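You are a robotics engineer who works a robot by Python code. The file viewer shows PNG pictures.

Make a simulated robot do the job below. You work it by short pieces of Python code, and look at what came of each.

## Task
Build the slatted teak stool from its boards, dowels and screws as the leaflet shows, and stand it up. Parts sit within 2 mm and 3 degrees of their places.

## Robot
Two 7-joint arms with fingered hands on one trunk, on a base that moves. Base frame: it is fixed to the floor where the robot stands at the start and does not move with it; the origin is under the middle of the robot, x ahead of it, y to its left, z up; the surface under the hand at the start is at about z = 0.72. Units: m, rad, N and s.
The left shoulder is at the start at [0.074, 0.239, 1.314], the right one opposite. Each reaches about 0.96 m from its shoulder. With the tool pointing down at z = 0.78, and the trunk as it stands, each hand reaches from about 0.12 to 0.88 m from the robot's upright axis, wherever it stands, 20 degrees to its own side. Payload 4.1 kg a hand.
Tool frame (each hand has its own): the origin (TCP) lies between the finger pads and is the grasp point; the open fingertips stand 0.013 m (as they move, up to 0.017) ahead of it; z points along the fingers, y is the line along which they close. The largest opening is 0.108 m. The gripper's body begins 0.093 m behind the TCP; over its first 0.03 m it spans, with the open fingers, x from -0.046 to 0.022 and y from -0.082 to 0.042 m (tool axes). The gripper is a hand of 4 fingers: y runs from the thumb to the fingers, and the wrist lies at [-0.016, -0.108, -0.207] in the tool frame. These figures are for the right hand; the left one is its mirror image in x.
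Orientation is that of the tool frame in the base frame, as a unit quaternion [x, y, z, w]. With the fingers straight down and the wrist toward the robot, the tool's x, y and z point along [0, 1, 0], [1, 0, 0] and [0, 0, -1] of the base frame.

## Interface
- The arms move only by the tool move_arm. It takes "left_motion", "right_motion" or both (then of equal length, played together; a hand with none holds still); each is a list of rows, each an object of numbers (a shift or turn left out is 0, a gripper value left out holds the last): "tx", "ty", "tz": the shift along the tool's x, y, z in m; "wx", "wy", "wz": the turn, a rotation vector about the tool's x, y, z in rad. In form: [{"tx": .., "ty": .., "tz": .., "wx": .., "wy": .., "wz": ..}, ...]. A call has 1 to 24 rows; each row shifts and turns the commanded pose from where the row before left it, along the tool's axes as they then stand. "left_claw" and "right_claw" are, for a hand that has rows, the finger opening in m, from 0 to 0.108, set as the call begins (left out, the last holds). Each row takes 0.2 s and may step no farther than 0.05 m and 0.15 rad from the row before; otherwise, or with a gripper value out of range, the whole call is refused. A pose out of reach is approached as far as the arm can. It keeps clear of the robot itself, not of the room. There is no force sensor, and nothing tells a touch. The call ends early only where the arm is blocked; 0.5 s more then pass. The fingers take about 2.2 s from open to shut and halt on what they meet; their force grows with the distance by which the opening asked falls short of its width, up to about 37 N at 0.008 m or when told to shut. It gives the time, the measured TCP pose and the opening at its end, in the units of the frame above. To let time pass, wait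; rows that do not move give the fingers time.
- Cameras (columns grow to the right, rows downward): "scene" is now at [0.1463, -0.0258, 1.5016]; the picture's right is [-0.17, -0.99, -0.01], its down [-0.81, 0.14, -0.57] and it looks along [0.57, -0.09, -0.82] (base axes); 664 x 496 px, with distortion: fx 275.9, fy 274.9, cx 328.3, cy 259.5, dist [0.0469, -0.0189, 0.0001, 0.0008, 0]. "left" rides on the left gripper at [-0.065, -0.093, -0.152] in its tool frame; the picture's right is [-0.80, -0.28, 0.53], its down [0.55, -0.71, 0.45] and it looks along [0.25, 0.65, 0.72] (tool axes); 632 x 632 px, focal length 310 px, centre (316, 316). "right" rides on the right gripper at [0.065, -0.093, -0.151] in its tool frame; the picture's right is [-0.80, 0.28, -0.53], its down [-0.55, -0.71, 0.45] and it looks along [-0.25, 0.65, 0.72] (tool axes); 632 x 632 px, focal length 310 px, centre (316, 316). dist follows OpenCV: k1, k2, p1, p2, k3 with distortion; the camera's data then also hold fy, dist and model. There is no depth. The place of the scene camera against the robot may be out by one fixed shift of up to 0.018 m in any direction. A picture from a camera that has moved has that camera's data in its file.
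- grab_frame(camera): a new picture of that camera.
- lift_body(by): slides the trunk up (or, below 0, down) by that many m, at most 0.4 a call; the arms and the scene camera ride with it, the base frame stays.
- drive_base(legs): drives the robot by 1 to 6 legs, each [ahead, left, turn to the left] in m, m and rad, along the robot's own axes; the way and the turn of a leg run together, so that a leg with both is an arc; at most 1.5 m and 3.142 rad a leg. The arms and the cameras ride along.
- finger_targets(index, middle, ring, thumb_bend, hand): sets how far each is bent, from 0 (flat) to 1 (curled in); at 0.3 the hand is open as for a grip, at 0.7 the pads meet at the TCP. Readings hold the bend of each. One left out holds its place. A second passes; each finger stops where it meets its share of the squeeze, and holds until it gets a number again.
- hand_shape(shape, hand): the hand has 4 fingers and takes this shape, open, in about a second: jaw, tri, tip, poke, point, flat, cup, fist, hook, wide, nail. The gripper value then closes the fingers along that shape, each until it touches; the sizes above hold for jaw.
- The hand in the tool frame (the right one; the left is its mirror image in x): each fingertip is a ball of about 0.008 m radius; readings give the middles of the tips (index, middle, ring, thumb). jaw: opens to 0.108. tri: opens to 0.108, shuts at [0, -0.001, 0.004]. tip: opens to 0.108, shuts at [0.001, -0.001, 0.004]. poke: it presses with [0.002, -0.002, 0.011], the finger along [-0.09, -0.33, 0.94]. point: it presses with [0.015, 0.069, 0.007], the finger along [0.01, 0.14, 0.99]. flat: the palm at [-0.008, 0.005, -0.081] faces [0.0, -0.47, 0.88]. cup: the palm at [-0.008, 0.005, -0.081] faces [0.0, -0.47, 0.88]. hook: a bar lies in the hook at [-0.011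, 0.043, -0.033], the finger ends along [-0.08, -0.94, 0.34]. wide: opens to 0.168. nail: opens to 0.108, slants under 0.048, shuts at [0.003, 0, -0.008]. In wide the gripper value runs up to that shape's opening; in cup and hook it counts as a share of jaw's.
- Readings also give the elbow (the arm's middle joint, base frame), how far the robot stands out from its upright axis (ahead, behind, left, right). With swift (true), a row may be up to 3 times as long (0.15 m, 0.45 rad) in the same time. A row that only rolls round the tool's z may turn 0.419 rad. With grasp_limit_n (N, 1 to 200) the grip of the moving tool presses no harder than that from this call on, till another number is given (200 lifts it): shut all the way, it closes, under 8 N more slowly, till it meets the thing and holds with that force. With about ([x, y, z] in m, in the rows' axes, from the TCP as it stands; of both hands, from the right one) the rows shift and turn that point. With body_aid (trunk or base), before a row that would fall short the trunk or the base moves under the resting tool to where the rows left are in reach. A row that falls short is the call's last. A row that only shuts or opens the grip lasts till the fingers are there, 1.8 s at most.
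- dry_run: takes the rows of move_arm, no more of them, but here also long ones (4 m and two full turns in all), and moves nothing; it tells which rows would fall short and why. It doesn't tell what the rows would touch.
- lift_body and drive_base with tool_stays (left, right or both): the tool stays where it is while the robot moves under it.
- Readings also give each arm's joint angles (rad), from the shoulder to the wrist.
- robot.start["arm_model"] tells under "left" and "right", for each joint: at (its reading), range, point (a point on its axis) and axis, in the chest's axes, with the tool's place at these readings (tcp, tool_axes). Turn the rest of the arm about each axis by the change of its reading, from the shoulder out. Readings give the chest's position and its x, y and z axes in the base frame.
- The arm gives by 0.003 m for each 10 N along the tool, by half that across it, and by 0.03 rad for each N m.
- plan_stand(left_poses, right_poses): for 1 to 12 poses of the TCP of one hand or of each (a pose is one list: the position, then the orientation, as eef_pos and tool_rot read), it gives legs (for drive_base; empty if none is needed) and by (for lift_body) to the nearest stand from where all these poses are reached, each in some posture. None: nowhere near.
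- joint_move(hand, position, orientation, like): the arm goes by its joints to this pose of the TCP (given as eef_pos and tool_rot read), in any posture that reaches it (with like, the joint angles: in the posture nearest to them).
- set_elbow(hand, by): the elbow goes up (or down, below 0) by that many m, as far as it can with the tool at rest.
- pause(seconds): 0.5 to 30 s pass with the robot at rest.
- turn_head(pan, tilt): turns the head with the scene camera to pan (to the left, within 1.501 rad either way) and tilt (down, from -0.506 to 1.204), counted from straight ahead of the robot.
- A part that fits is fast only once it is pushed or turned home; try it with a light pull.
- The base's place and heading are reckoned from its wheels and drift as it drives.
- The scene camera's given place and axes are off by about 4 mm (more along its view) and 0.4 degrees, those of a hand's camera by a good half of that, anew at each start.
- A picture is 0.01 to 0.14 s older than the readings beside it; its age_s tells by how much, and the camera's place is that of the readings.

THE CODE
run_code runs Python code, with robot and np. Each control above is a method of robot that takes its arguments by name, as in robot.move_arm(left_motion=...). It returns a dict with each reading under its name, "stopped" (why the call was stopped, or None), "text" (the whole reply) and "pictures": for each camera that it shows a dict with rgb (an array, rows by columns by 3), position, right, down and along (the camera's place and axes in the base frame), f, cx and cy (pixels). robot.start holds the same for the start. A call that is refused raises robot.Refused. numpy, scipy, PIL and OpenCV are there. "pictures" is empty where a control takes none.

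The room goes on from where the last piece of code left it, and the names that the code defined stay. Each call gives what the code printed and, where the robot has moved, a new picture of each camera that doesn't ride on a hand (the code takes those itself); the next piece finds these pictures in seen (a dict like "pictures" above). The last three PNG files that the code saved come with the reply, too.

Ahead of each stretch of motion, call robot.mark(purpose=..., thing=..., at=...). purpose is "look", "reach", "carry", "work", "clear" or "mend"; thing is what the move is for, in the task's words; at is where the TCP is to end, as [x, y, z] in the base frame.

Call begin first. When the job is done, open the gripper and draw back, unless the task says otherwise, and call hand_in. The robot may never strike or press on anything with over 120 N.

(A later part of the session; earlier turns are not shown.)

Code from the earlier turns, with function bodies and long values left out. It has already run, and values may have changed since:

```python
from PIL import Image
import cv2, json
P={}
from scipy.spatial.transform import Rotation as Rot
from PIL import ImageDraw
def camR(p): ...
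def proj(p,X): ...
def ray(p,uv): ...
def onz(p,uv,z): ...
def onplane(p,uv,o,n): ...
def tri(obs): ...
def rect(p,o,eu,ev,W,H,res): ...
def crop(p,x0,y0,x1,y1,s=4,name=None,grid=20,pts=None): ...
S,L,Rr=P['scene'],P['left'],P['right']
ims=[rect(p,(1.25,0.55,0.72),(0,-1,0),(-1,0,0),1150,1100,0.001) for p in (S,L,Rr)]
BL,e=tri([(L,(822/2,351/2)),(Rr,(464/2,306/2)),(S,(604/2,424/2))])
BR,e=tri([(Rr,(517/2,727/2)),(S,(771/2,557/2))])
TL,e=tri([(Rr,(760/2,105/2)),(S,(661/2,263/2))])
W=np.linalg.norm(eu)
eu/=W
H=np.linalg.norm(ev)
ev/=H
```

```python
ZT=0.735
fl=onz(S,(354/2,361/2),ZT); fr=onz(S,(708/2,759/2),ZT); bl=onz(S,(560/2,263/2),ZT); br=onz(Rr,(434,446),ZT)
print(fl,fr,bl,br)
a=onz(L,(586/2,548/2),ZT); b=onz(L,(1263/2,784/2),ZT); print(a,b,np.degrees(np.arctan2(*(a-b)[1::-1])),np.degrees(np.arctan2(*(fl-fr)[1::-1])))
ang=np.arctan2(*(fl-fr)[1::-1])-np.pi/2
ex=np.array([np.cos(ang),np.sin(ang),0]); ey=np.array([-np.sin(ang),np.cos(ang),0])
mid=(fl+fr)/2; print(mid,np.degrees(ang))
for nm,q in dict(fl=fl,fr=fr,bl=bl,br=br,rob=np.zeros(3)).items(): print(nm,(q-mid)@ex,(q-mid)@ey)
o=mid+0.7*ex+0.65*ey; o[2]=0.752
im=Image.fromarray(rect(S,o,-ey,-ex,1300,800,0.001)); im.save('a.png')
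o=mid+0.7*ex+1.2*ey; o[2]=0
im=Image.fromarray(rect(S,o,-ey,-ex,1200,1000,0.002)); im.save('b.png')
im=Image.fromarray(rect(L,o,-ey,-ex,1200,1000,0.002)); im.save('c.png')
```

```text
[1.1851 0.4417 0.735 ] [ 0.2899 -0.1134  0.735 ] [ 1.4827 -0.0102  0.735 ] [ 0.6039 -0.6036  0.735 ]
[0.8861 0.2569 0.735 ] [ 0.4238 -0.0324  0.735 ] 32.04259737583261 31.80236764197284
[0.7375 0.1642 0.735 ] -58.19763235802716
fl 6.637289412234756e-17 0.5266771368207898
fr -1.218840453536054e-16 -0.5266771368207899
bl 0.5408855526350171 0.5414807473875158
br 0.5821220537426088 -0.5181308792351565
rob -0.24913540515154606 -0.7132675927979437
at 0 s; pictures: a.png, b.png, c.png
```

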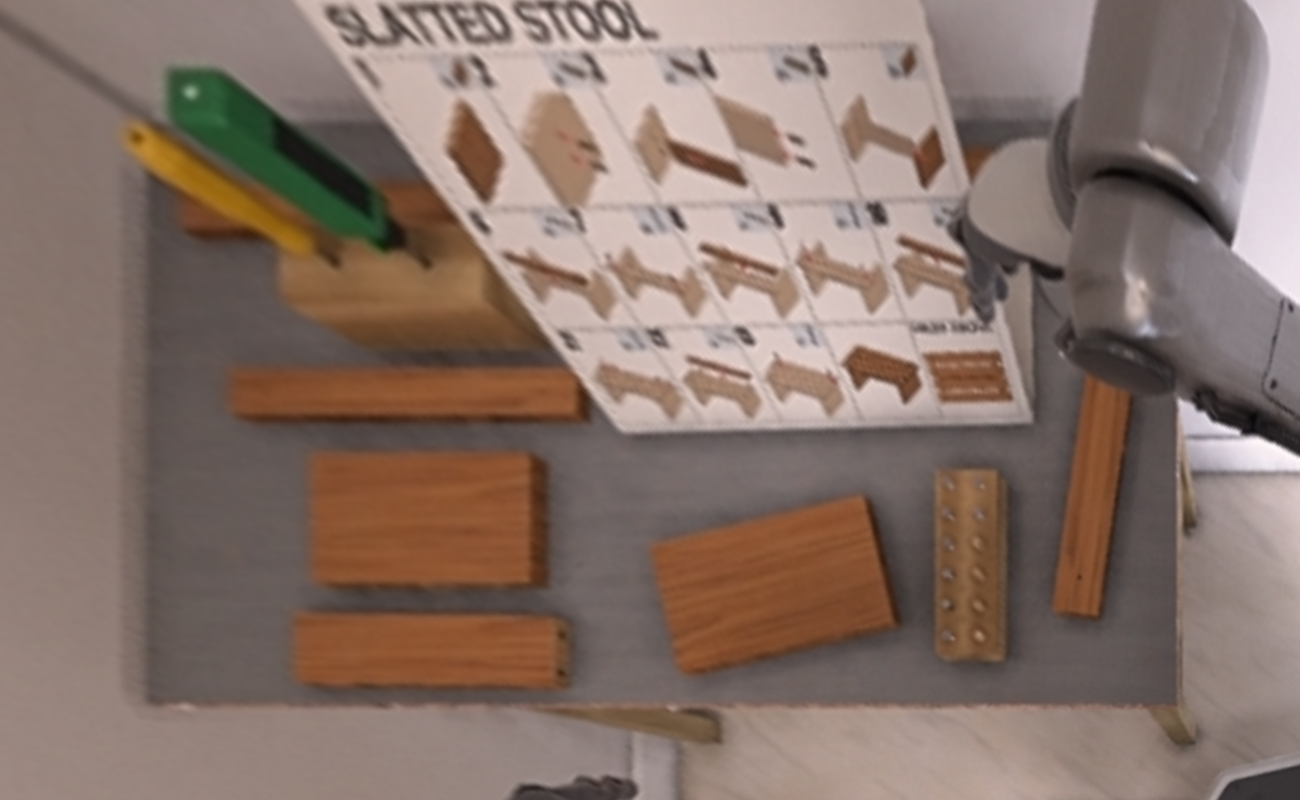

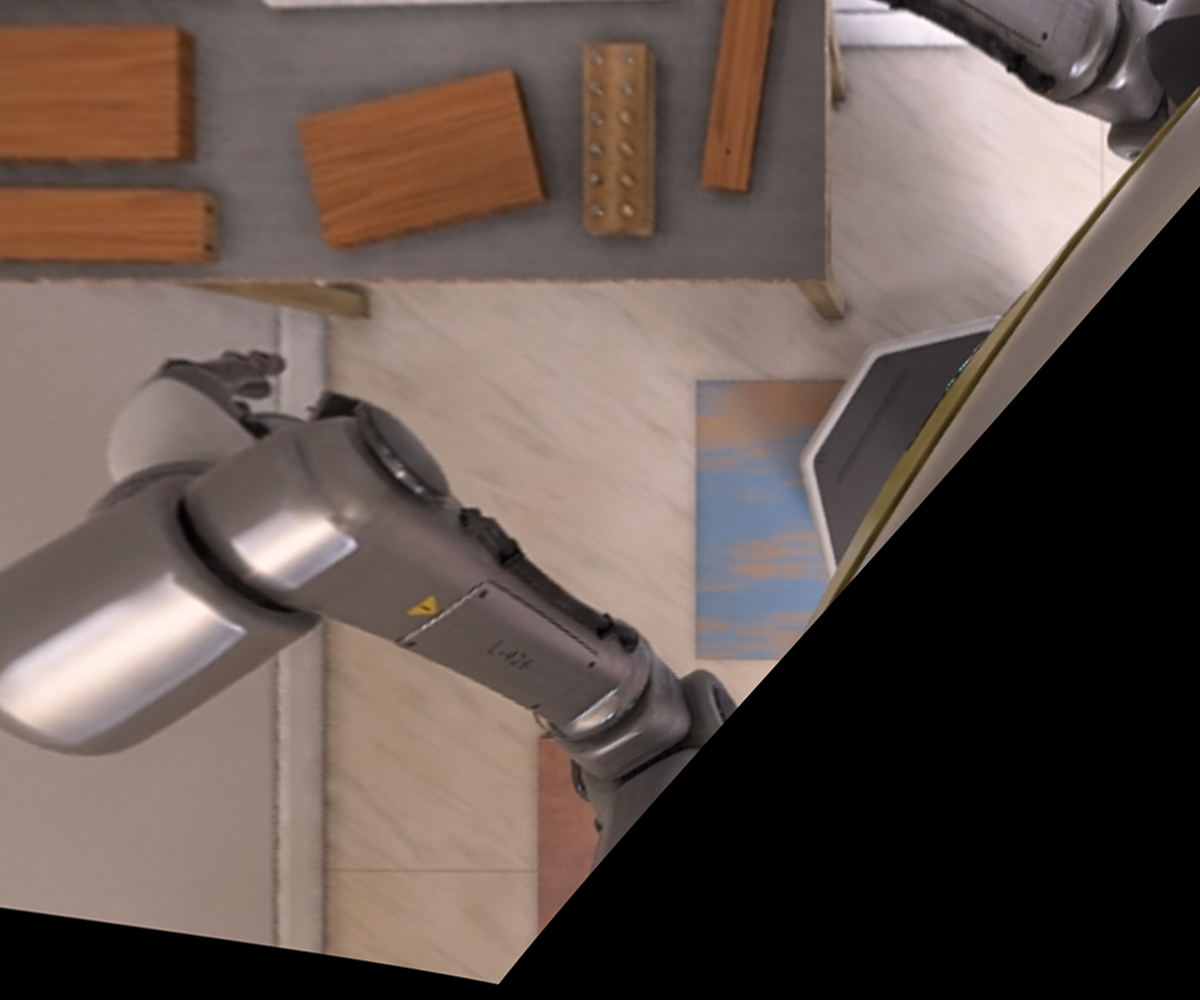

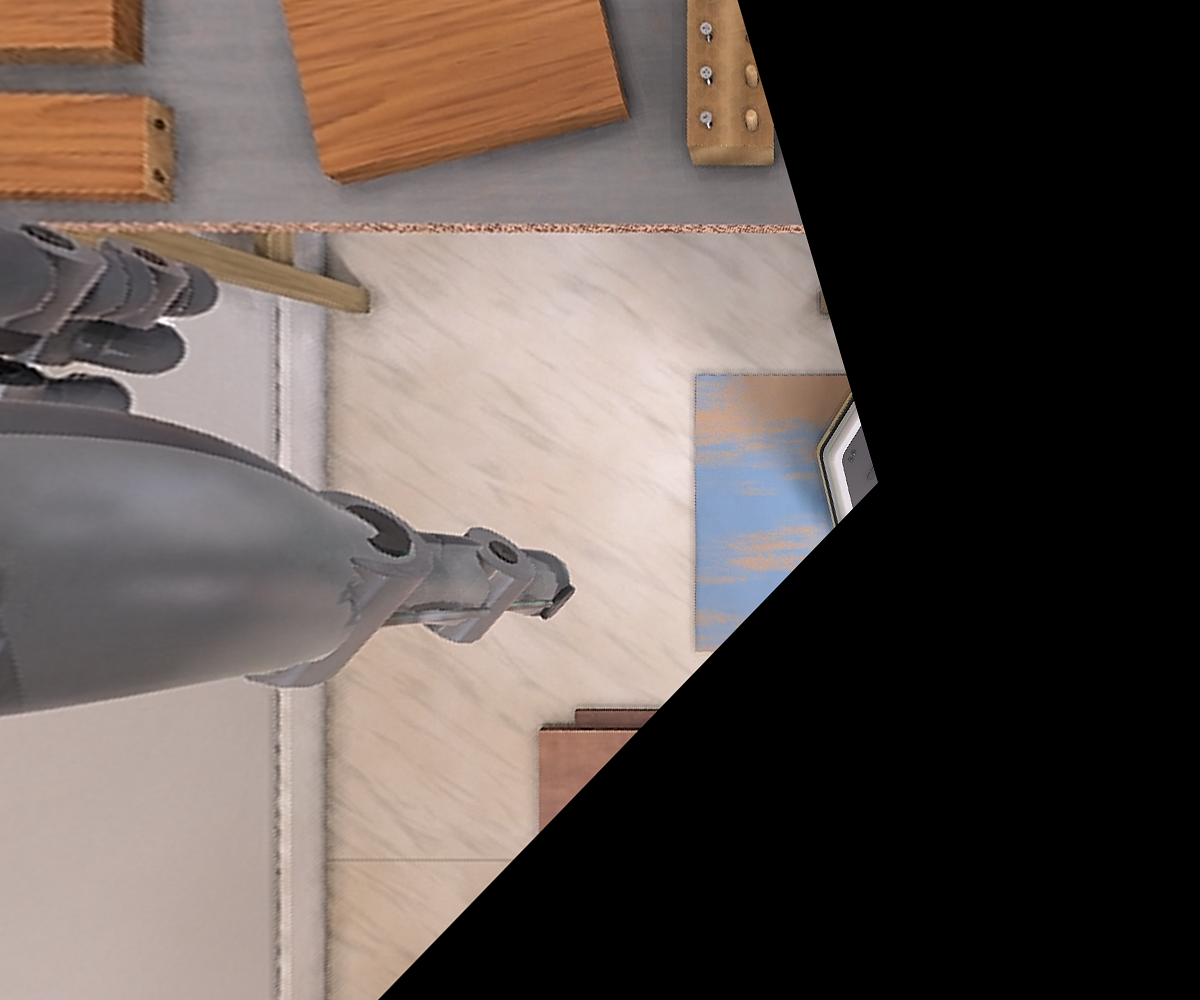

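```python
import time
def toT(q): q=np.asarray(q)-np.array([mid[0],mid[1],0]); return np.array([q@ex,q@ey,q[2]])
X,e=tri([(L,(622/2,1148/2)),(S,(253/2,848/2))]);print(toT(X),e)
X,e=tri([(L,(999/2,889/2)),(S,(582/2,736/2))]);print('rug',toT(X),e)
X,e=tri([(L,(692/2,62/2)),(S,(604/2,258/2))]);print('green top',toT(X),e)
X,e=tri([(L,(646/2,120/2)),(S,(574/2,258/2)),(Rr,(630/2,46/2))]);print('yellow top',toT(X),e)
print(toT(BL),toT(TL))
crop(L,300,10,430,170,8,'a.png')
crop(Rr,240,10,370,150,8,'b.png')
crop(Rr,10,250,230,360,6,'c.png')
```

```text
[-0.8098  0.1588 -0.0991] [array([-1.1, -0.1]), array([0.8, 0.3])]
rug [-0.0544 -0.1956 -0.0045] [array([-0.5,  1.9]), array([ 0.8, -0.9])]
green top [0.4211 0.1847 0.9446] [array([-1.4, -0. ]), array([0.6, 0.4])]
yellow top [0.3915 0.2426 0.9268] [array([-2.1, -0.1]), array([0.1, 1.6]), array([2.3, 0.2])]
[0.272  0.03   0.7411] [0.4294 0.0465 0.9914]
at 0 s; pictures: a.png, b.png, c.png
```

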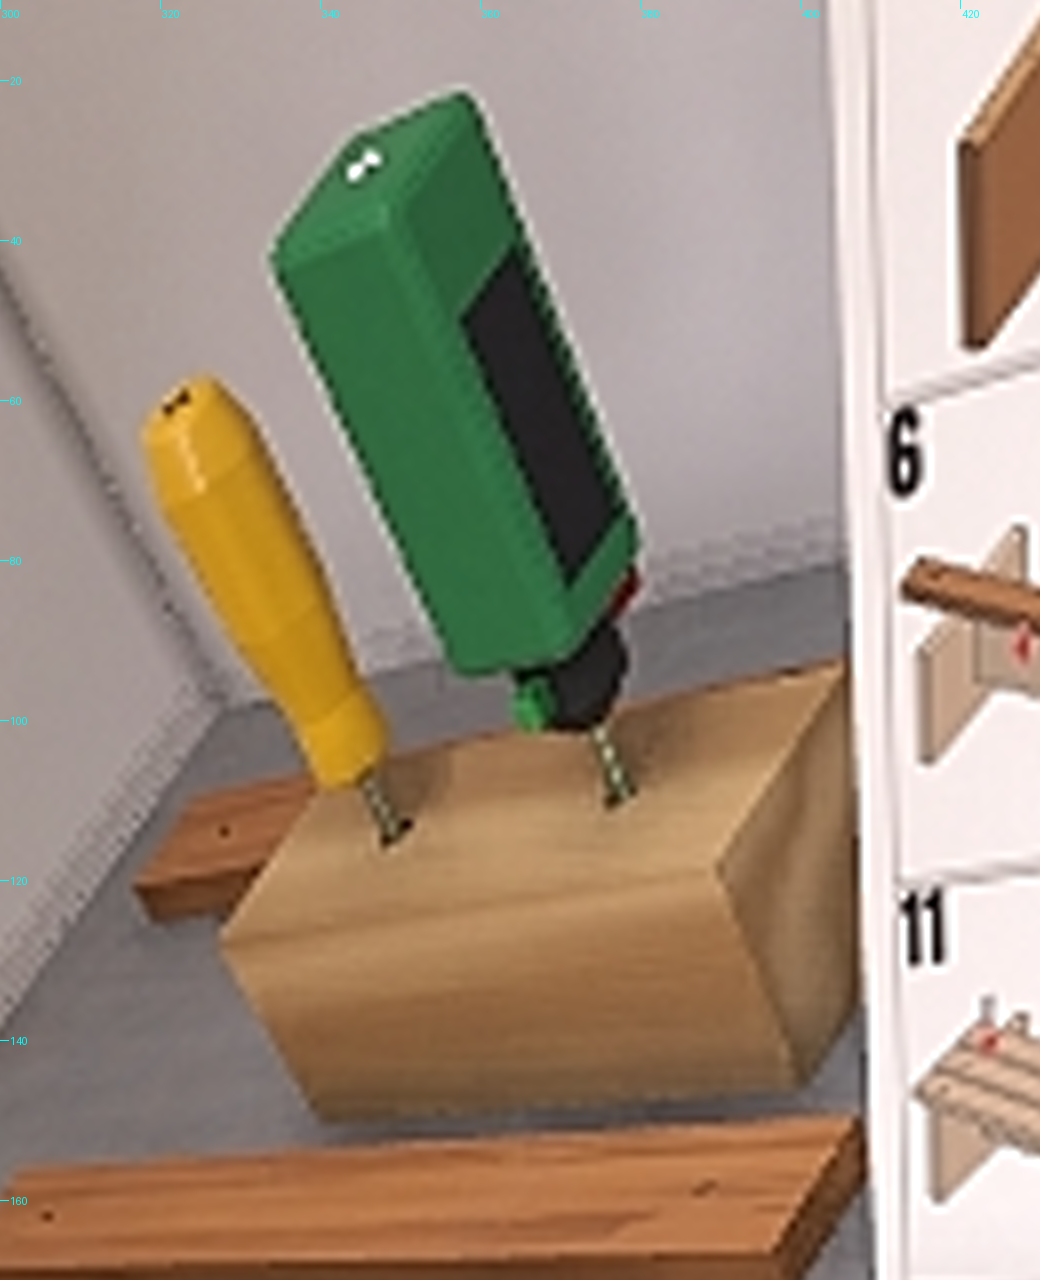

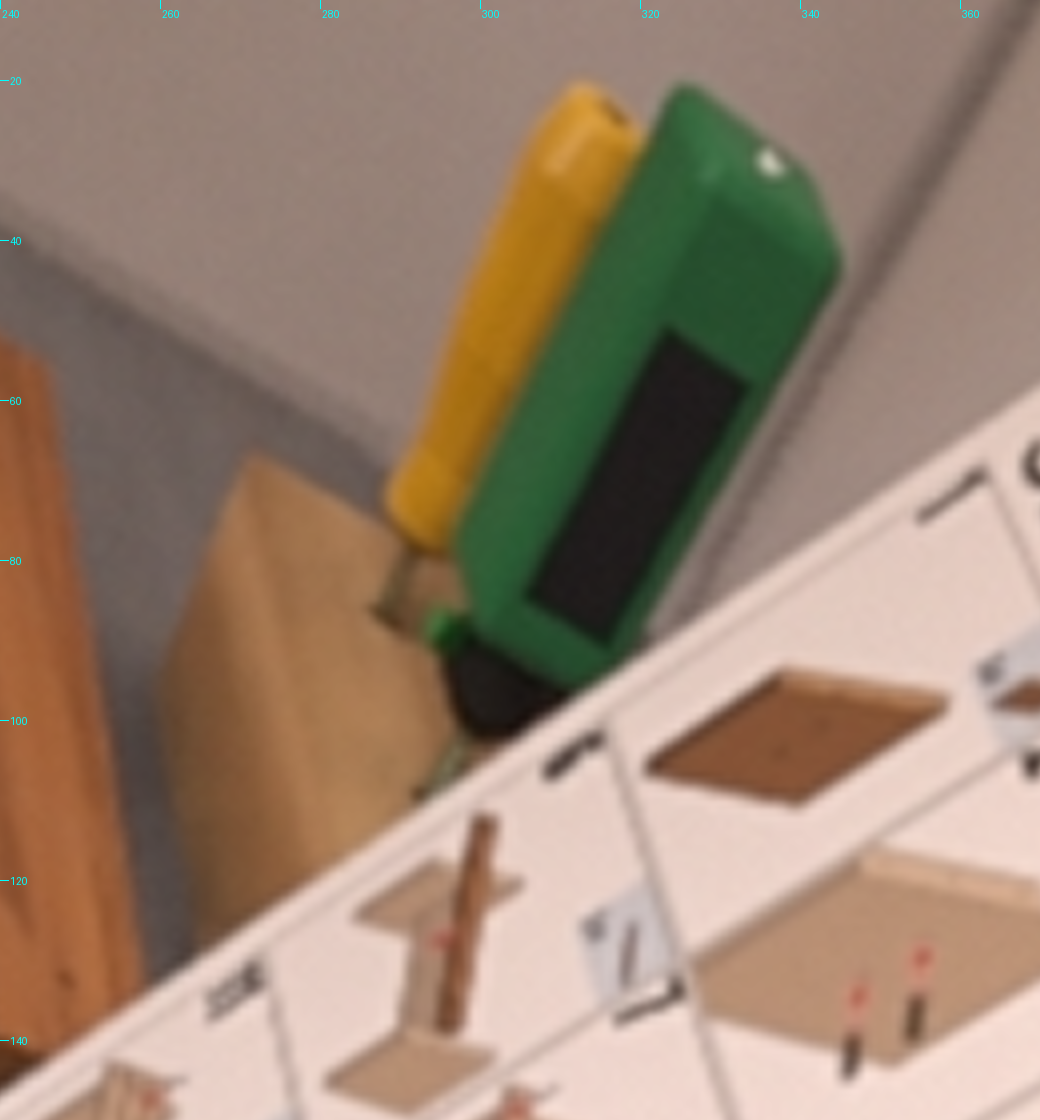

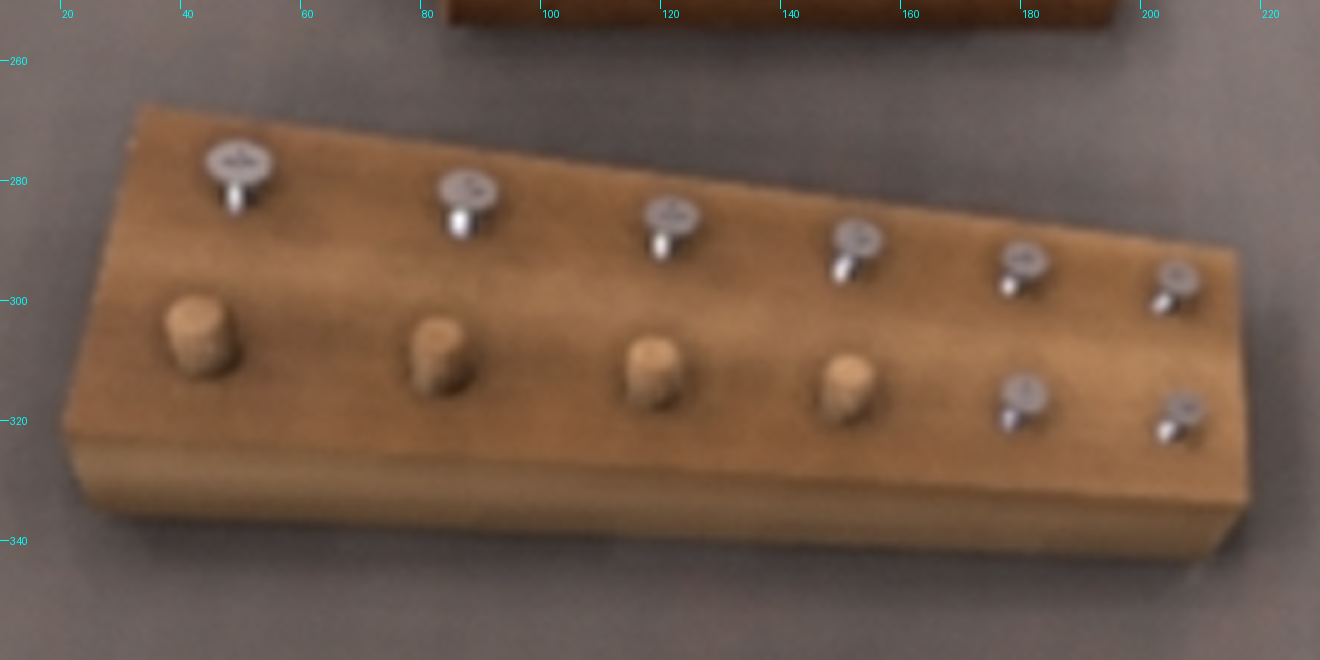

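```python
AM=robot.start['arm_model']
def rotv(a,t):
    a=np.asarray(a,float);a=a/np.linalg.norm(a);K=np.array([[0,-a[2],a[1]],[a[2],0,-a[0]],[-a[1],a[0],0]])
    return np.eye(3)+np.sin(t)*K+(1-np.cos(t))*K@K
def orth(M):
    u,s,vt=np.linalg.svd(M); return u@vt
def fk(h,q,full=False):
    m=AM[h];R=np.eye(3);t=np.zeros(3);pts=[];ax=[]
    for i in range(7):
        p=np.array(m['point'][i]);a=np.array(m['axis'][i])
        pts.append(R@p+t);ax.append(R@a)
        Ri=rotv(a,q[i]-m['at'][i]); t=R@(p-Ri@p)+t; R=R@Ri
    P_=R@np.array(m['tcp'])+t; RR=R@orth(np.array(m['tool_axes']).T)
    return (P_,RR,np.array(pts),np.array(ax)) if full else (P_,RR)
def ik(h,p,R,q0,n=150,pull=0.05):
    rg=np.array(AM[h]['range']);q=np.array(q0,float);midq=rg.mean(1);half=(rg[:,1]-rg[:,0])/2
    for it in range(n):
        P_,RR,pts,ax=fk(h,q,True)
        e=np.r_[p-P_,0.3*Rot.from_matrix(R@RR.T).as_rotvec()]
        J=np.r_[np.cross(ax,P_-pts).T,0.3*ax.T]
        Ji=J.T@np.linalg.inv(J@J.T+1e-4*np.eye(6))
        z=(q-midq)/half; g=-z**5
        dq=Ji@e+(np.eye(7)-Ji@J)@g*(pull if it<n-15 else 0)
        dq*=min(1,0.25/np.abs(dq).max()) if np.abs(dq).max()>0 else 1
        q=np.clip(q+dq,rg[:,0]+0.02,rg[:,1]-0.02)
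    P_,RR,pts,ax=fk(h,q,True)
    return q,np.linalg.norm(p-P_),np.linalg.norm(Rot.from_matrix(R@RR.T).as_rotvec()),pts
D=np.array([[0,1,0],[1,0,0],[0,0,-1.]])  # tool down, wrist toward robot (table frame)
Rx=lambda d:rotv([1,0,0],np.radians(d));Ry=lambda d:rotv([0,1,0],np.radians(d));Rz=lambda d:rotv([0,0,1],np.radians(d))
def test(h,p,R,stand,lift=0,nm='',q0=None):
    c=np.array([stand[0]+0.0124,stand[1]-0.0099,1.3182+lift])
    q,ep,er,pts=ik(h,np.array(p)-c,R,AM[h]['at'] if q0 is None else q0)
    rg=np.array(AM[h]['range']);mg=np.minimum(q-rg[:,0],rg[:,1]-q)
    print(nm,h,np.round(q,2),'err %.3f %.2f'%(ep,er),'margin %.2f j%d'%(mg.min(),mg.argmin()+1),'elbow',np.round(pts[3]+c,2))
    return q
for stand,lift in [((-0.36,0.0),0.0),((-0.36,0.0),0.1)]:
    print(stand,lift)
    test('left',(0.12,-0.09,0.745),Rz(13)@D,stand,lift,'A grasp')
    test('left',(0.10,0.0,0.93),Rz(0)@Rx(-90)@D,stand,lift,'handover')
    test('right',(0.10,0.0,1.0),Rz(0)@Rx(90)@D,stand,lift,'handover')
    test('right',(0.12,-0.05,0.745),Rz(90)@D,stand,lift,'A place')
    test('right',(0.12,-0.32,0.77),Rz(0)@D,stand,lift,'dowel')
    test('right',(0.12,-0.32,0.77),Rz(90)@D,stand,lift,'dowel90')
    test('right',(0.12,-0.05,1.03),Rz(0)@D,stand,lift,'dowel high')
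    test('right',(0.12,-0.05,1.03),Rz(90)@D,stand,lift,'dowel high90')
    test('left',(0.05,0.22,0.745),D,stand,lift,'rail')
    test('left',(0.12,-0.05,0.88),Rz(90)@Rx(-90)@D,stand,lift,'rail up')
    test('left',(0.12,-0.05,0.88),Rx(-90)@D,stand,lift,'rail up0/tip')
    test('left',(0.12,-0.05,1.03),Rz(-90)@D,stand,lift,'B')
    test('left',(0.12,-0.05,1.03),D,stand,lift,'B0')
    test('left',(0.41,0.19,0.92),D,stand,lift,'driver')
    test('left',(0.49,0.33,0.745),D,stand,lift,'slat far')
    test('right',(0.53,-0.25,0.745),D,stand,lift,'slat far')
```

```text
(-0.36, 0.0) 0.0
A grasp left [ 0.24 -0.08 -1.06  1.37 -0.47 -1.43  1.4 ] err 0.000 0.00 margin 0.32 j2 elbow [-0.18  0.17  0.95]
handover left [-0.21  0.19 -0.34  2.03  1.38 -0.62  0.37] err 0.000 0.00 margin 0.49 j4 elbow [-0.34  0.3   0.94]
handover right [-0.2   0.19 -0.38  2.2   1.12 -0.65  0.68] err 0.000 0.00 margin 0.31 j4 elbow [-0.34 -0.3   0.94]
A place right [ 0.39  0.48 -0.9   1.72  1.02 -1.05 -0.71] err 0.000 0.00 margin 0.79 j4 elbow [-0.11 -0.39  1.  ]
dowel right [-0.17  0.38 -0.28  1.94  0.1  -1.06  0.39] err 0.000 0.00 margin 0.57 j4 elbow [-0.32 -0.38  0.96]
dowel90 right [ 0.22  0.86 -0.54  1.7   1.47 -1.18 -1.22] err 0.000 0.00 margin 0.81 j4 elbow [-0.18 -0.52  1.07]
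dowel high right [ 0.26 -0.22 -0.58  2.23 -0.46 -1.99  0.38] err 0.000 0.00 margin 0.02 j6 elbow [-0.17 -0.13  0.96]
dowel high90 right [ 0.77  0.77 -0.8   2.26  1.32 -1.28 -0.17] err 0.000 0.00 margin 0.26 j4 elbow [-0.01 -0.45  1.14]
rail left [-0.28  0.36 -0.55  2.   -0.22 -1.05  0.65] err 0.000 0.00 margin 0.51 j4 elbow [-0.37  0.35  0.95]
rail up left [ 0.07 -0.22 -1.02  0.98 -1.57 -1.71  2.98] err 0.021 0.52 margin 0.02 j7 elbow [-0.25  0.13  0.95]
rail up0/tip left [-0.11  0.15 -0.43  1.81  1.51 -0.51  0.18] err 0.000 0.00 margin 0.55 j2 elbow [-0.3   0.28  0.93]
B left [ 0.9   0.55 -0.94  2.15  1.18 -1.29 -0.02] err 0.000 0.00 margin 0.36 j4 elbow [0.03 0.37 1.13]
B0 left [ 0.35 -0.28 -0.76  2.03 -0.49 -1.99  0.61] err 0.000 0.00 margin 0.02 j6 elbow [-0.15  0.1   0.98]
driver left [ 0.67  0.28 -0.41  1.35  0.21 -1.28  0.53] err 0.000 0.00 margin 0.68 j2 elbow [-0.01  0.3   1.04]
slat far left [ 1.03  0.35 -1.74  0.32  1.67 -0.29  0.34] err 0.032 0.02 margin 0.29 j4 elbow [0.06 0.28 1.13]
slat far right [ 1.11  0.28 -2.16  0.43  1.44 -0.18  1.01] err 0.055 0.06 margin 0.40 j4 elbow [ 0.07 -0.26  1.14]
(-0.36, 0.0) 0.1
A grasp left [ 0.27 -0.11 -1.12  1.01 -0.49 -1.17  1.61] err 0.000 0.00 margin 0.29 j2 elbow [-0.18  0.16  1.05]
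handover left [-0.17  0.12 -0.24  1.69  1.72 -0.72 -0.1 ] err 0.000 0.00 margin 0.52 j2 elbow [-0.32  0.28  1.03]
handover right [-0.2   0.17 -0.33  1.92  1.51 -0.62  0.21] err 0.000 0.00 margin 0.57 j2 elbow [-0.34 -0.3   1.04]
A place right [ 0.39  0.38 -0.96  1.39  1.09 -0.87 -0.93] err 0.000 0.00 margin 0.78 j2 elbow [-0.11 -0.35  1.09]
dowel right [-0.15  0.32 -0.31  1.63  0.04 -0.78  0.38] err 0.000 0.00 margin 0.72 j2 elbow [-0.32 -0.35  1.05]
dowel90 right [ 0.25  0.71 -0.6   1.38  1.45 -1.1  -1.45] err 0.000 0.00 margin 0.90 j6 elbow [-0.17 -0.47  1.13]
dowel high right [ 0.13  0.   -0.72  2.13 -0.34 -1.73  0.64] err 0.000 0.00 margin 0.28 j6 elbow [-0.21 -0.22  1.04]
dowel high90 right [ 0.59  0.67 -0.85  2.13  1.15 -1.24 -0.34] err 0.000 0.00 margin 0.38 j4 elbow [-0.06 -0.44  1.18]
rail left [-0.27  0.3  -0.55  1.66 -0.31 -0.75  0.73] err 0.000 0.00 margin 0.70 j2 elbow [-0.37  0.33  1.05]
rail up left [ 0.12 -0.35 -0.89  0.86  1.47  1.65  0.35] err 0.000 0.00 margin 0.05 j2 elbow [-0.23  0.08  1.07]
rail up0/tip left [-0.06  0.03 -0.24  1.4   1.83 -0.73 -0.33] err 0.000 0.00 margin 0.43 j2 elbow [-0.28  0.24  1.03]
B left [ 0.7   0.47 -0.97  2.03  1.02 -1.25 -0.2 ] err 0.000 0.00 margin 0.48 j4 elbow [-0.01  0.36  1.16]
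B0 left [ 0.24 -0.1  -0.88  1.94 -0.4  -1.76  0.81] err 0.000 0.00 margin 0.24 j6 elbow [-0.18  0.17  1.05]
driver left [ 0.63  0.23 -0.45  1.12  0.16 -1.02  0.55] err 0.000 0.00 margin 0.64 j2 elbow [-0.03  0.28  1.13]
slat far left [ 0.96  0.28 -2.49  0.31  1.67 -0.01  1.04] err 0.078 0.06 margin 0.08 j3 elbow [0.03 0.28 1.19]
slat far right [ 1.    0.19 -2.55  0.3   1.38 -0.01  1.64] err 0.110 0.22 margin 0.02 j3 elbow [ 0.04 -0.25  1.19]
at 0 s; pictures: none, as the robot has not moved
```

```python
ST={'r':robot.start}
def upd(r):
    ST['r']=r
    if r.get('stopped'): print('STOPPED:',r['stopped'])
    return r
TO=np.array([mid[0],mid[1],0]); TR=np.stack([ex,ey,[0,0,1.]],1)   # table -> base
def toB(q): return TO+TR@np.asarray(q,float)
def mark(purpose,thing,at): robot.mark(purpose=purpose,thing=thing,at=[float(v) for v in toB(at)])
def basepose():
    x,y,h=ST['r']['robot x, y, heading']; q=toT([x,y,0]); return np.array([q[0],q[1],h-ang])
def leg_to(X,Y,H=0):
    x,y,h=basepose(); d=np.array([X-x,Y-y]); th=H-h
    c,s=np.cos(h+th/2),np.sin(h+th/2); k=1 if abs(th)<1e-6 else (th/2)/np.sin(th/2)
    return [float(k*(c*d[0]+s*d[1])),float(k*(-s*d[0]+c*d[1])),float(th)]
lg=leg_to(-0.36,0.0);print(basepose(),lg)
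mark('reach','first side board',(0.10,0.164,1.0))
r=upd(robot.drive_base(legs=[lg])); print(r['text']); print(basepose())
r=upd(robot.turn_head(pan=0.0,tilt=0.95))
def grab(c):
    r=robot.grab_frame(camera=c); p=dict(r['pictures'][c])
    if 'left_eef_pos' in r: ST['r']=r
    p['position']=toT(p['position'])
    for k in('right','down','along'): p[k]=TR.T@p[k]
    p['st']={k:v for k,v in ST['r'].items() if k not in('pictures','text','arm_model')}; p['cam']=c
    return p
S1,L1,R1=grab('scene'),grab('left'),grab('right')
print(robot.grab_frame(camera='left').keys())
crop(L1,0,0,632,632,2,'a.png',50);crop(R1,0,0,632,632,2,'b.png',50);crop(S1,130,80,530,380,3.5,'c.png',50)
```

```text
[-0.2496 -0.7113  1.0167] [0.2608911559275638, 0.7051083345202886, -1.0167403015127652]
STOPPED: stopped in leg 1: the robot was blocked (the scanner: something stands in the base's way); the commanded pose is now the measured one
t: 5.8
left_eef_pos: [0.5557, 0.2059, 1.0028]
left_tool_rot: [0.779, 0.626, 0.001, -0.002]
left_grip_width: 0.1076
left_shape: jaw
left_bend: [0.3, 0.3, 0.3, 0.3]
left_fingertips: [[-0.0087, 0.0608, 0.0037], [0.01, 0.062, 0.0034], [0.0283, 0.0625, 0.0002], [0.0067, -0.0608, 0.0025]]
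left_joint angles: [0.152, 0.122, -0.487, 2.452, -0.166, -1.962, 0.459]
left_elbow: [0.2838, 0.3718, 0.9391]
right_eef_pos: [0.4624, -0.2124, 0.9532]
right_tool_rot: [0.779, 0.627, 0.001, -0.002]
right_grip_width: 0.1076
right_shape: jaw
right_bend: [0.3, 0.3, 0.3, 0.3]
right_fingertips: [[0.0086, 0.0607, 0.0042], [-0.01, 0.0617, 0.0039], [-0.0283, 0.0623, 0.0001], [-0.0073, -0.0605, 0.002]]
right_joint angles: [-0.026, 0.274, -0.25, 2.429, 0.059, -1.71, 0.37]
right_elbow: [0.0905, -0.2053, 0.9427]
trunk travel left (down, up): [-0.82, 0.12]
robot x, y, heading: [0.0747, 0.1413, -0.218]
stands out: [0.54, 0.289, 0.345, 0.404]
chest position: [0.0745, 0.141, 1.3186]
chest axes: [[0.9768, -0.2142, -0.0022], [0.2142, 0.9768, 0.0004], [0.002, -0.0009, 1.0]]
head pan, tilt: [-0.173, 0.951]
stopped in leg 1: the robot was blocked (the scanner: something stands in the base's way); the commanded pose is now the measured one
[-0.3299 -0.5753  0.7977]
dict_keys(['stopped', 'text', 'taken', 'pictures'])
at 7 s; pictures: scene, a.png, b.png, c.png
```

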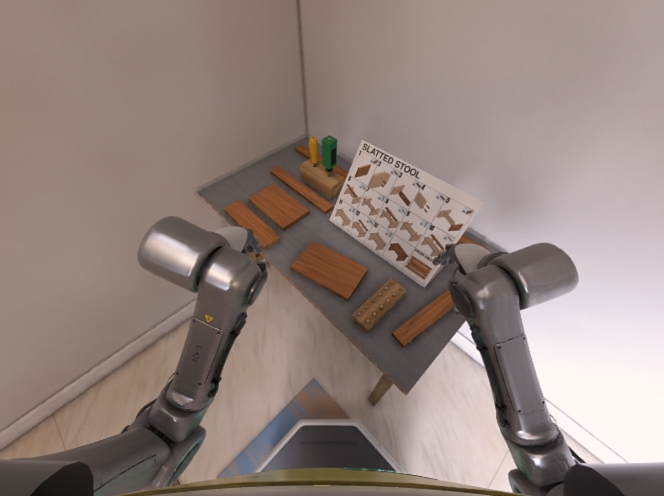

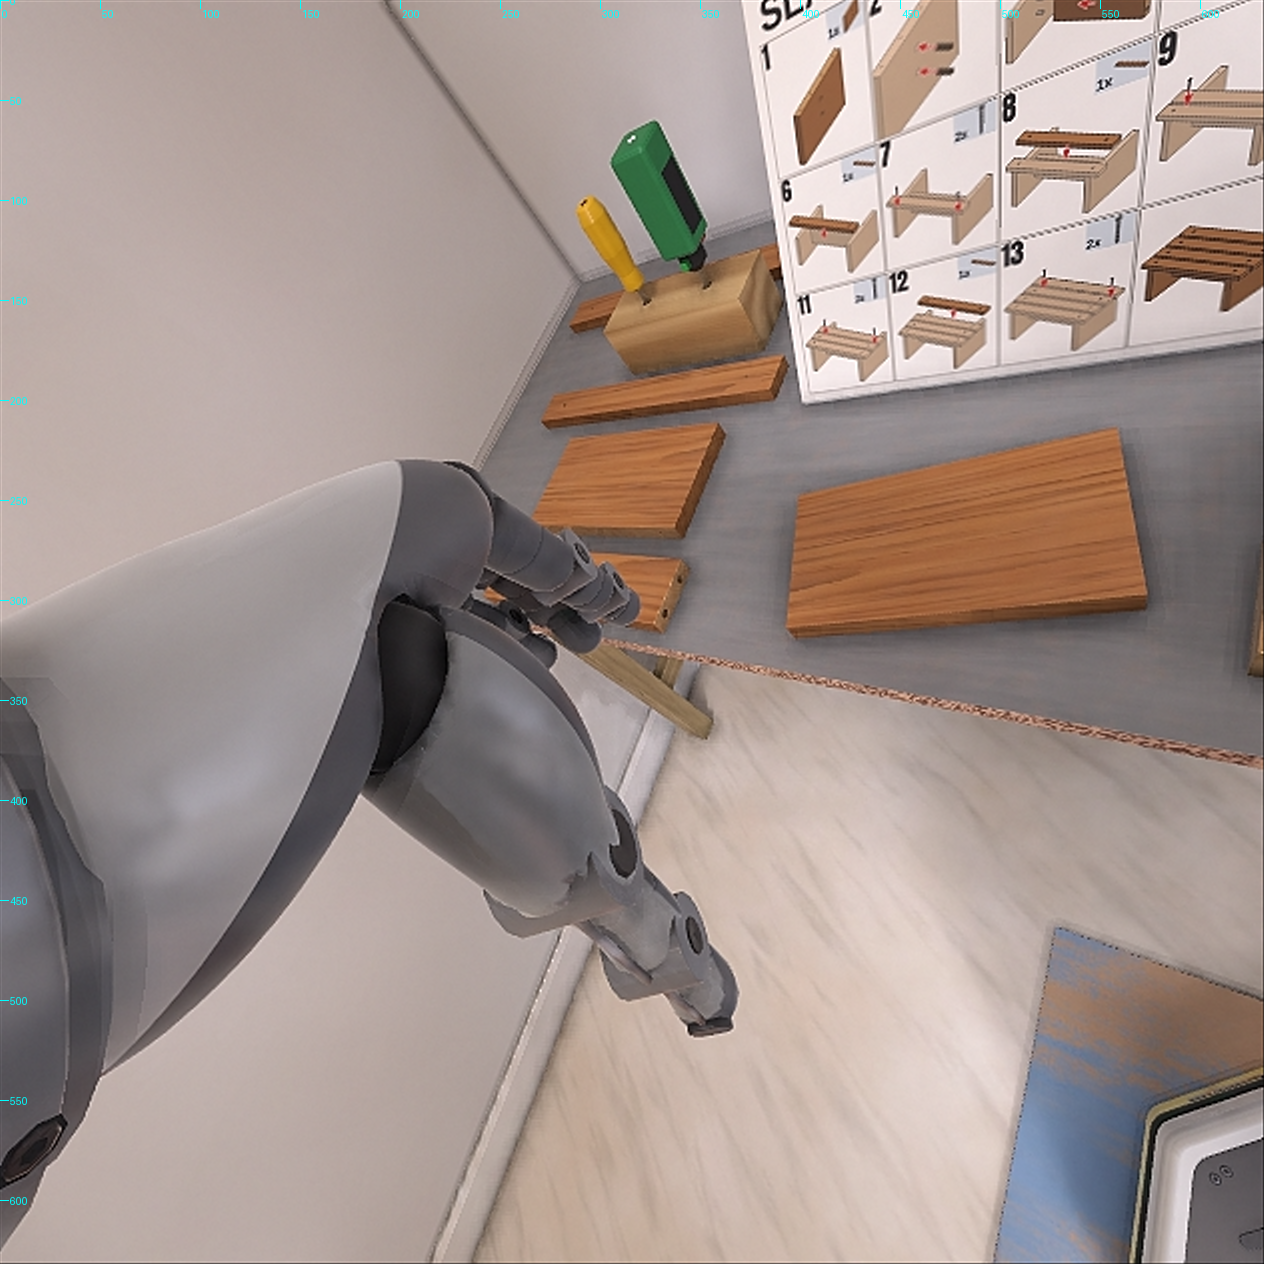

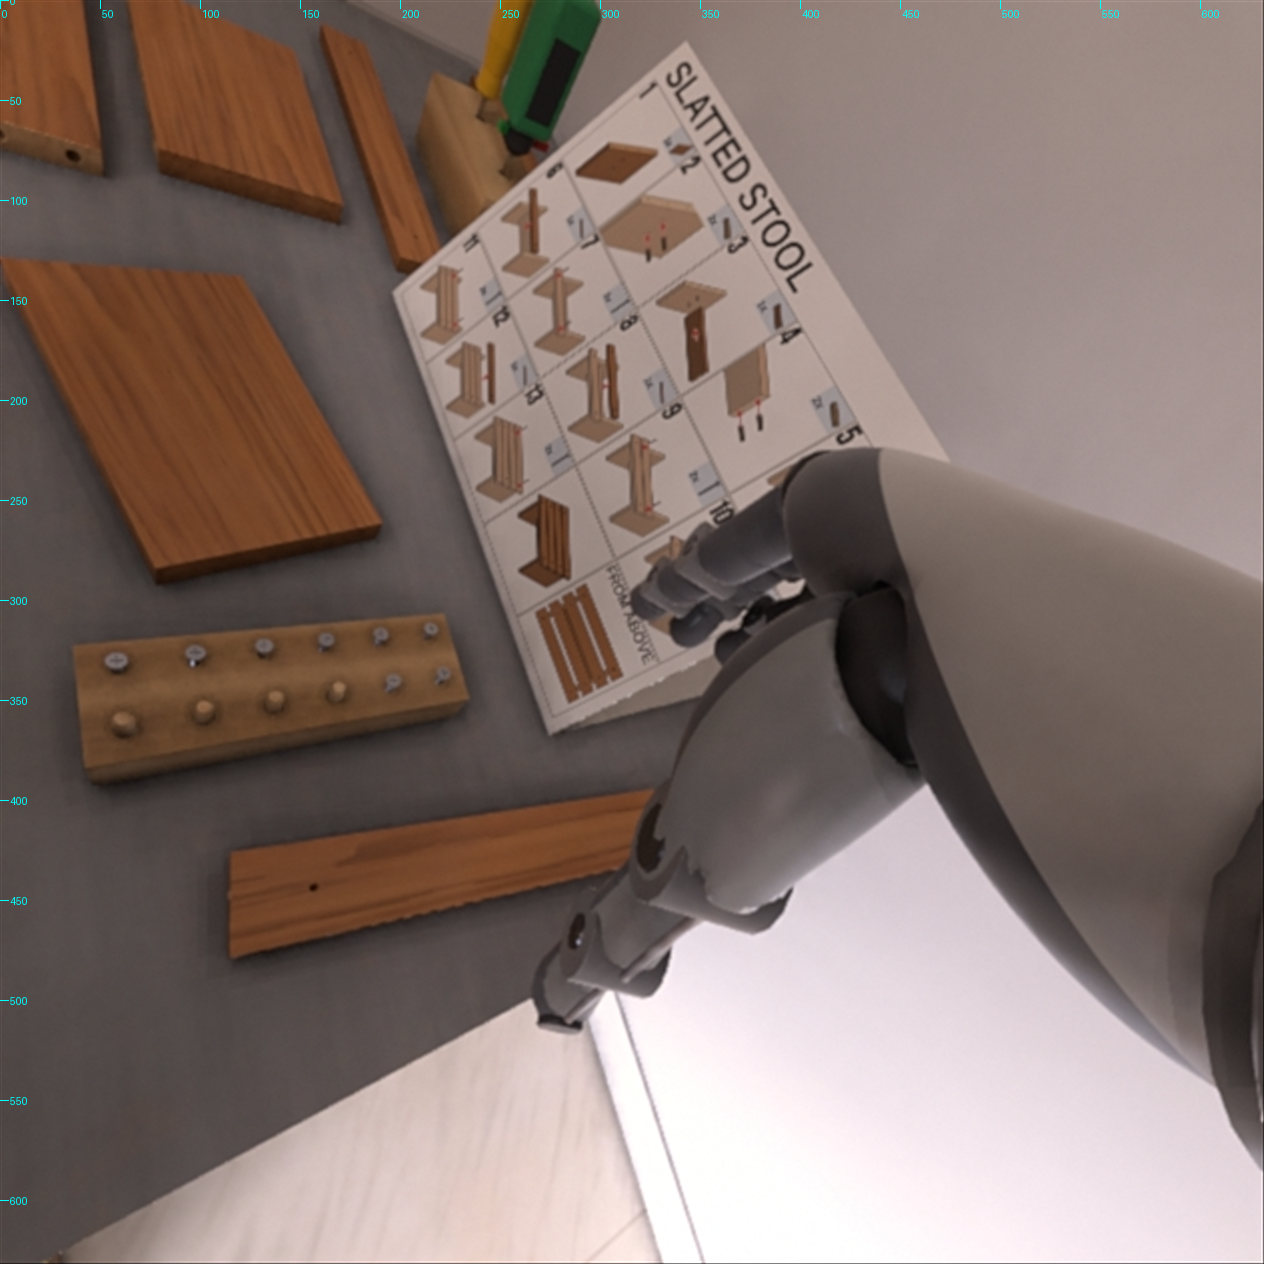

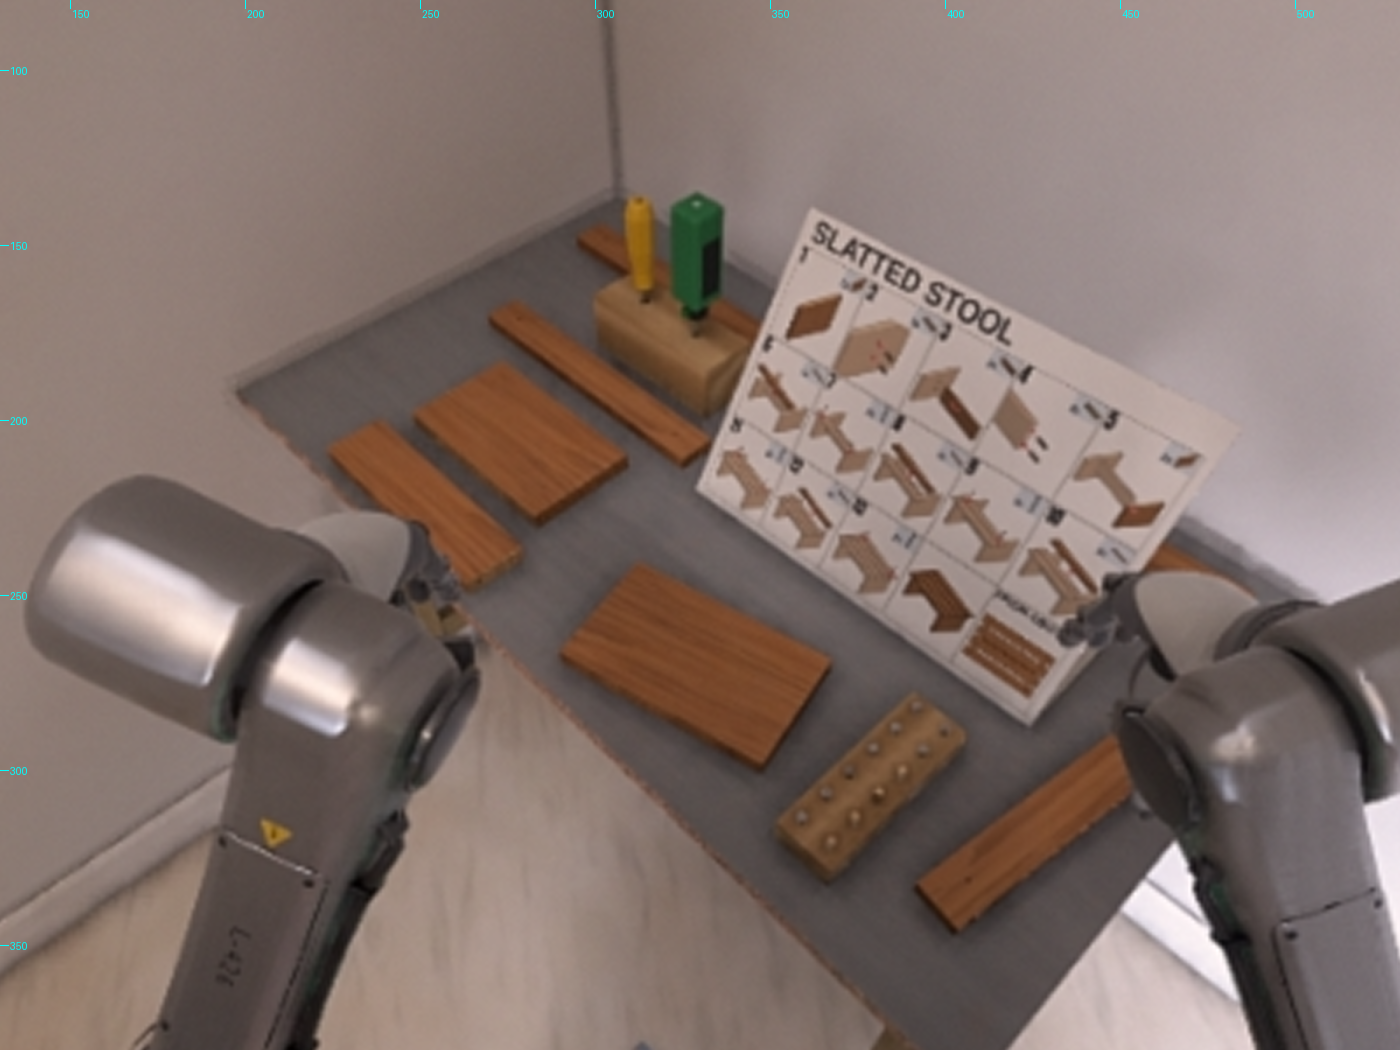

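```python
mark('look','floor beside the table',toT(ST['r']['left_eef_pos']))
r=upd(robot.turn_head(pan=1.45,tilt=1.0))
S2=grab('scene')
crop(S2,0,0,664,496,2,'a.png',50)
```

```text
at 9 s; pictures: scene, a.png
```

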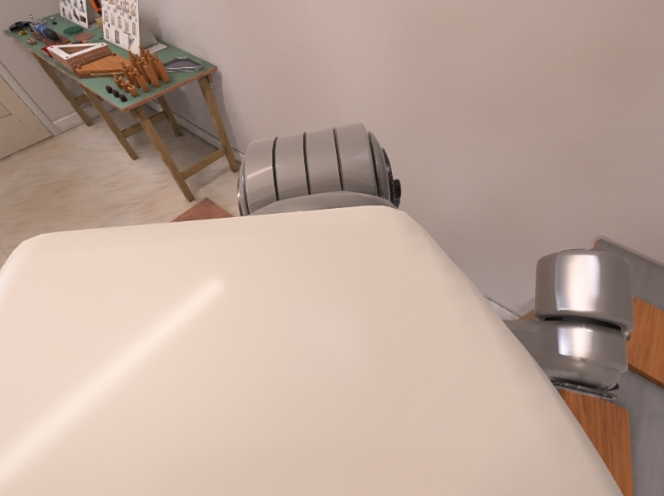

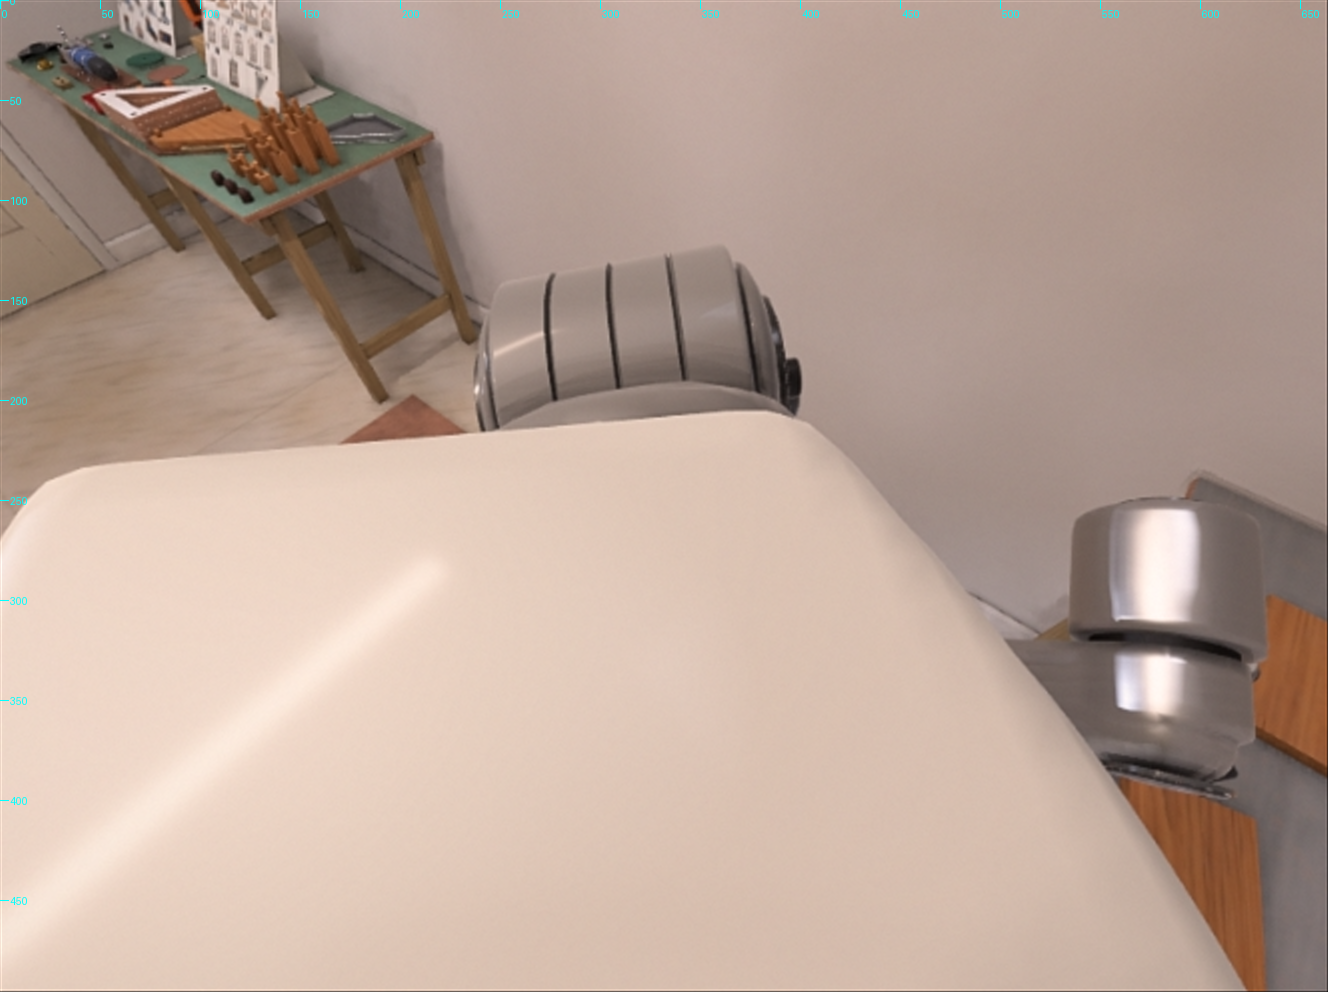

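```python
def conv(p,st):
    p=dict(p);p['position']=toT(p['position'])
    for k in('right','down','along'): p[k]=TR.T@p[k]
    p['st']=st; return p
S0,L0,R0=[conv(p,robot.start) for p in (S,L,Rr)]
a=crop(L0,260,550,400,632,6); b=crop(S0,0,400,160,496,5)
im=Image.new('RGB',(840,a.height+b.height)); im.paste(a,(0,0)); im.paste(b,(0,a.height)); im.save('a.png')
print(S0['position'],L0['position'],S2['position'])
for h in [0,0.2,0.3,0.4,0.5,0.6]:
    print(h,'L corner',onz(L0,(311,574),h),'L dark',onz(L0,(330,582),h),'S0',onz(S0,(126.5,424),h),onz(S0,(30,493),h),'S2',onz(S2,(207,197.5),h))
```

```text
[-0.1501 -0.6025  1.5016] [-0.1399 -0.3502  1.154 ] [-0.3449 -0.477   1.4998]
0 L corner [-0.7541  0.1151  0.    ] L dark [-0.719   0.0471  0.    ] S0 [-0.7714  0.1153  0.    ] [-1.1628  0.129   0.    ] S2 [-2.0037  0.126   0.    ]
0.2 L corner [-0.6477  0.0345  0.2   ] L dark [-0.6186 -0.0217  0.2   ] S0 [-0.6887  0.0197  0.2   ] [-1.028   0.0316  0.2   ] S2 [-1.7825  0.0456  0.2   ]
0.3 L corner [-0.5944 -0.0059  0.3   ] L dark [-0.5684 -0.0562  0.3   ] S0 [-0.6473 -0.0281  0.3   ] [-0.9605 -0.0171  0.3   ] S2 [-1.6719  0.0053  0.3   ]
0.4 L corner [-0.5412 -0.0462  0.4   ] L dark [-0.5183 -0.0906  0.4   ] S0 [-0.6059 -0.0759  0.4   ] [-0.8931 -0.0659  0.4   ] S2 [-1.5613 -0.0349  0.4   ]
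0.5 L corner [-0.488  -0.0865  0.5   ] L dark [-0.4681 -0.125   0.5   ] S0 [-0.5646 -0.1237  0.5   ] [-0.8256 -0.1146  0.5   ] S2 [-1.4507 -0.0751  0.5   ]
0.6 L corner [-0.4348 -0.1268  0.6   ] L dark [-0.4179 -0.1595  0.6   ] S0 [-0.5232 -0.1716  0.6   ] [-0.7582 -0.1633  0.6   ] S2 [-1.3401 -0.1153  0.6   ]
at 9 s; pictures: a.png
```

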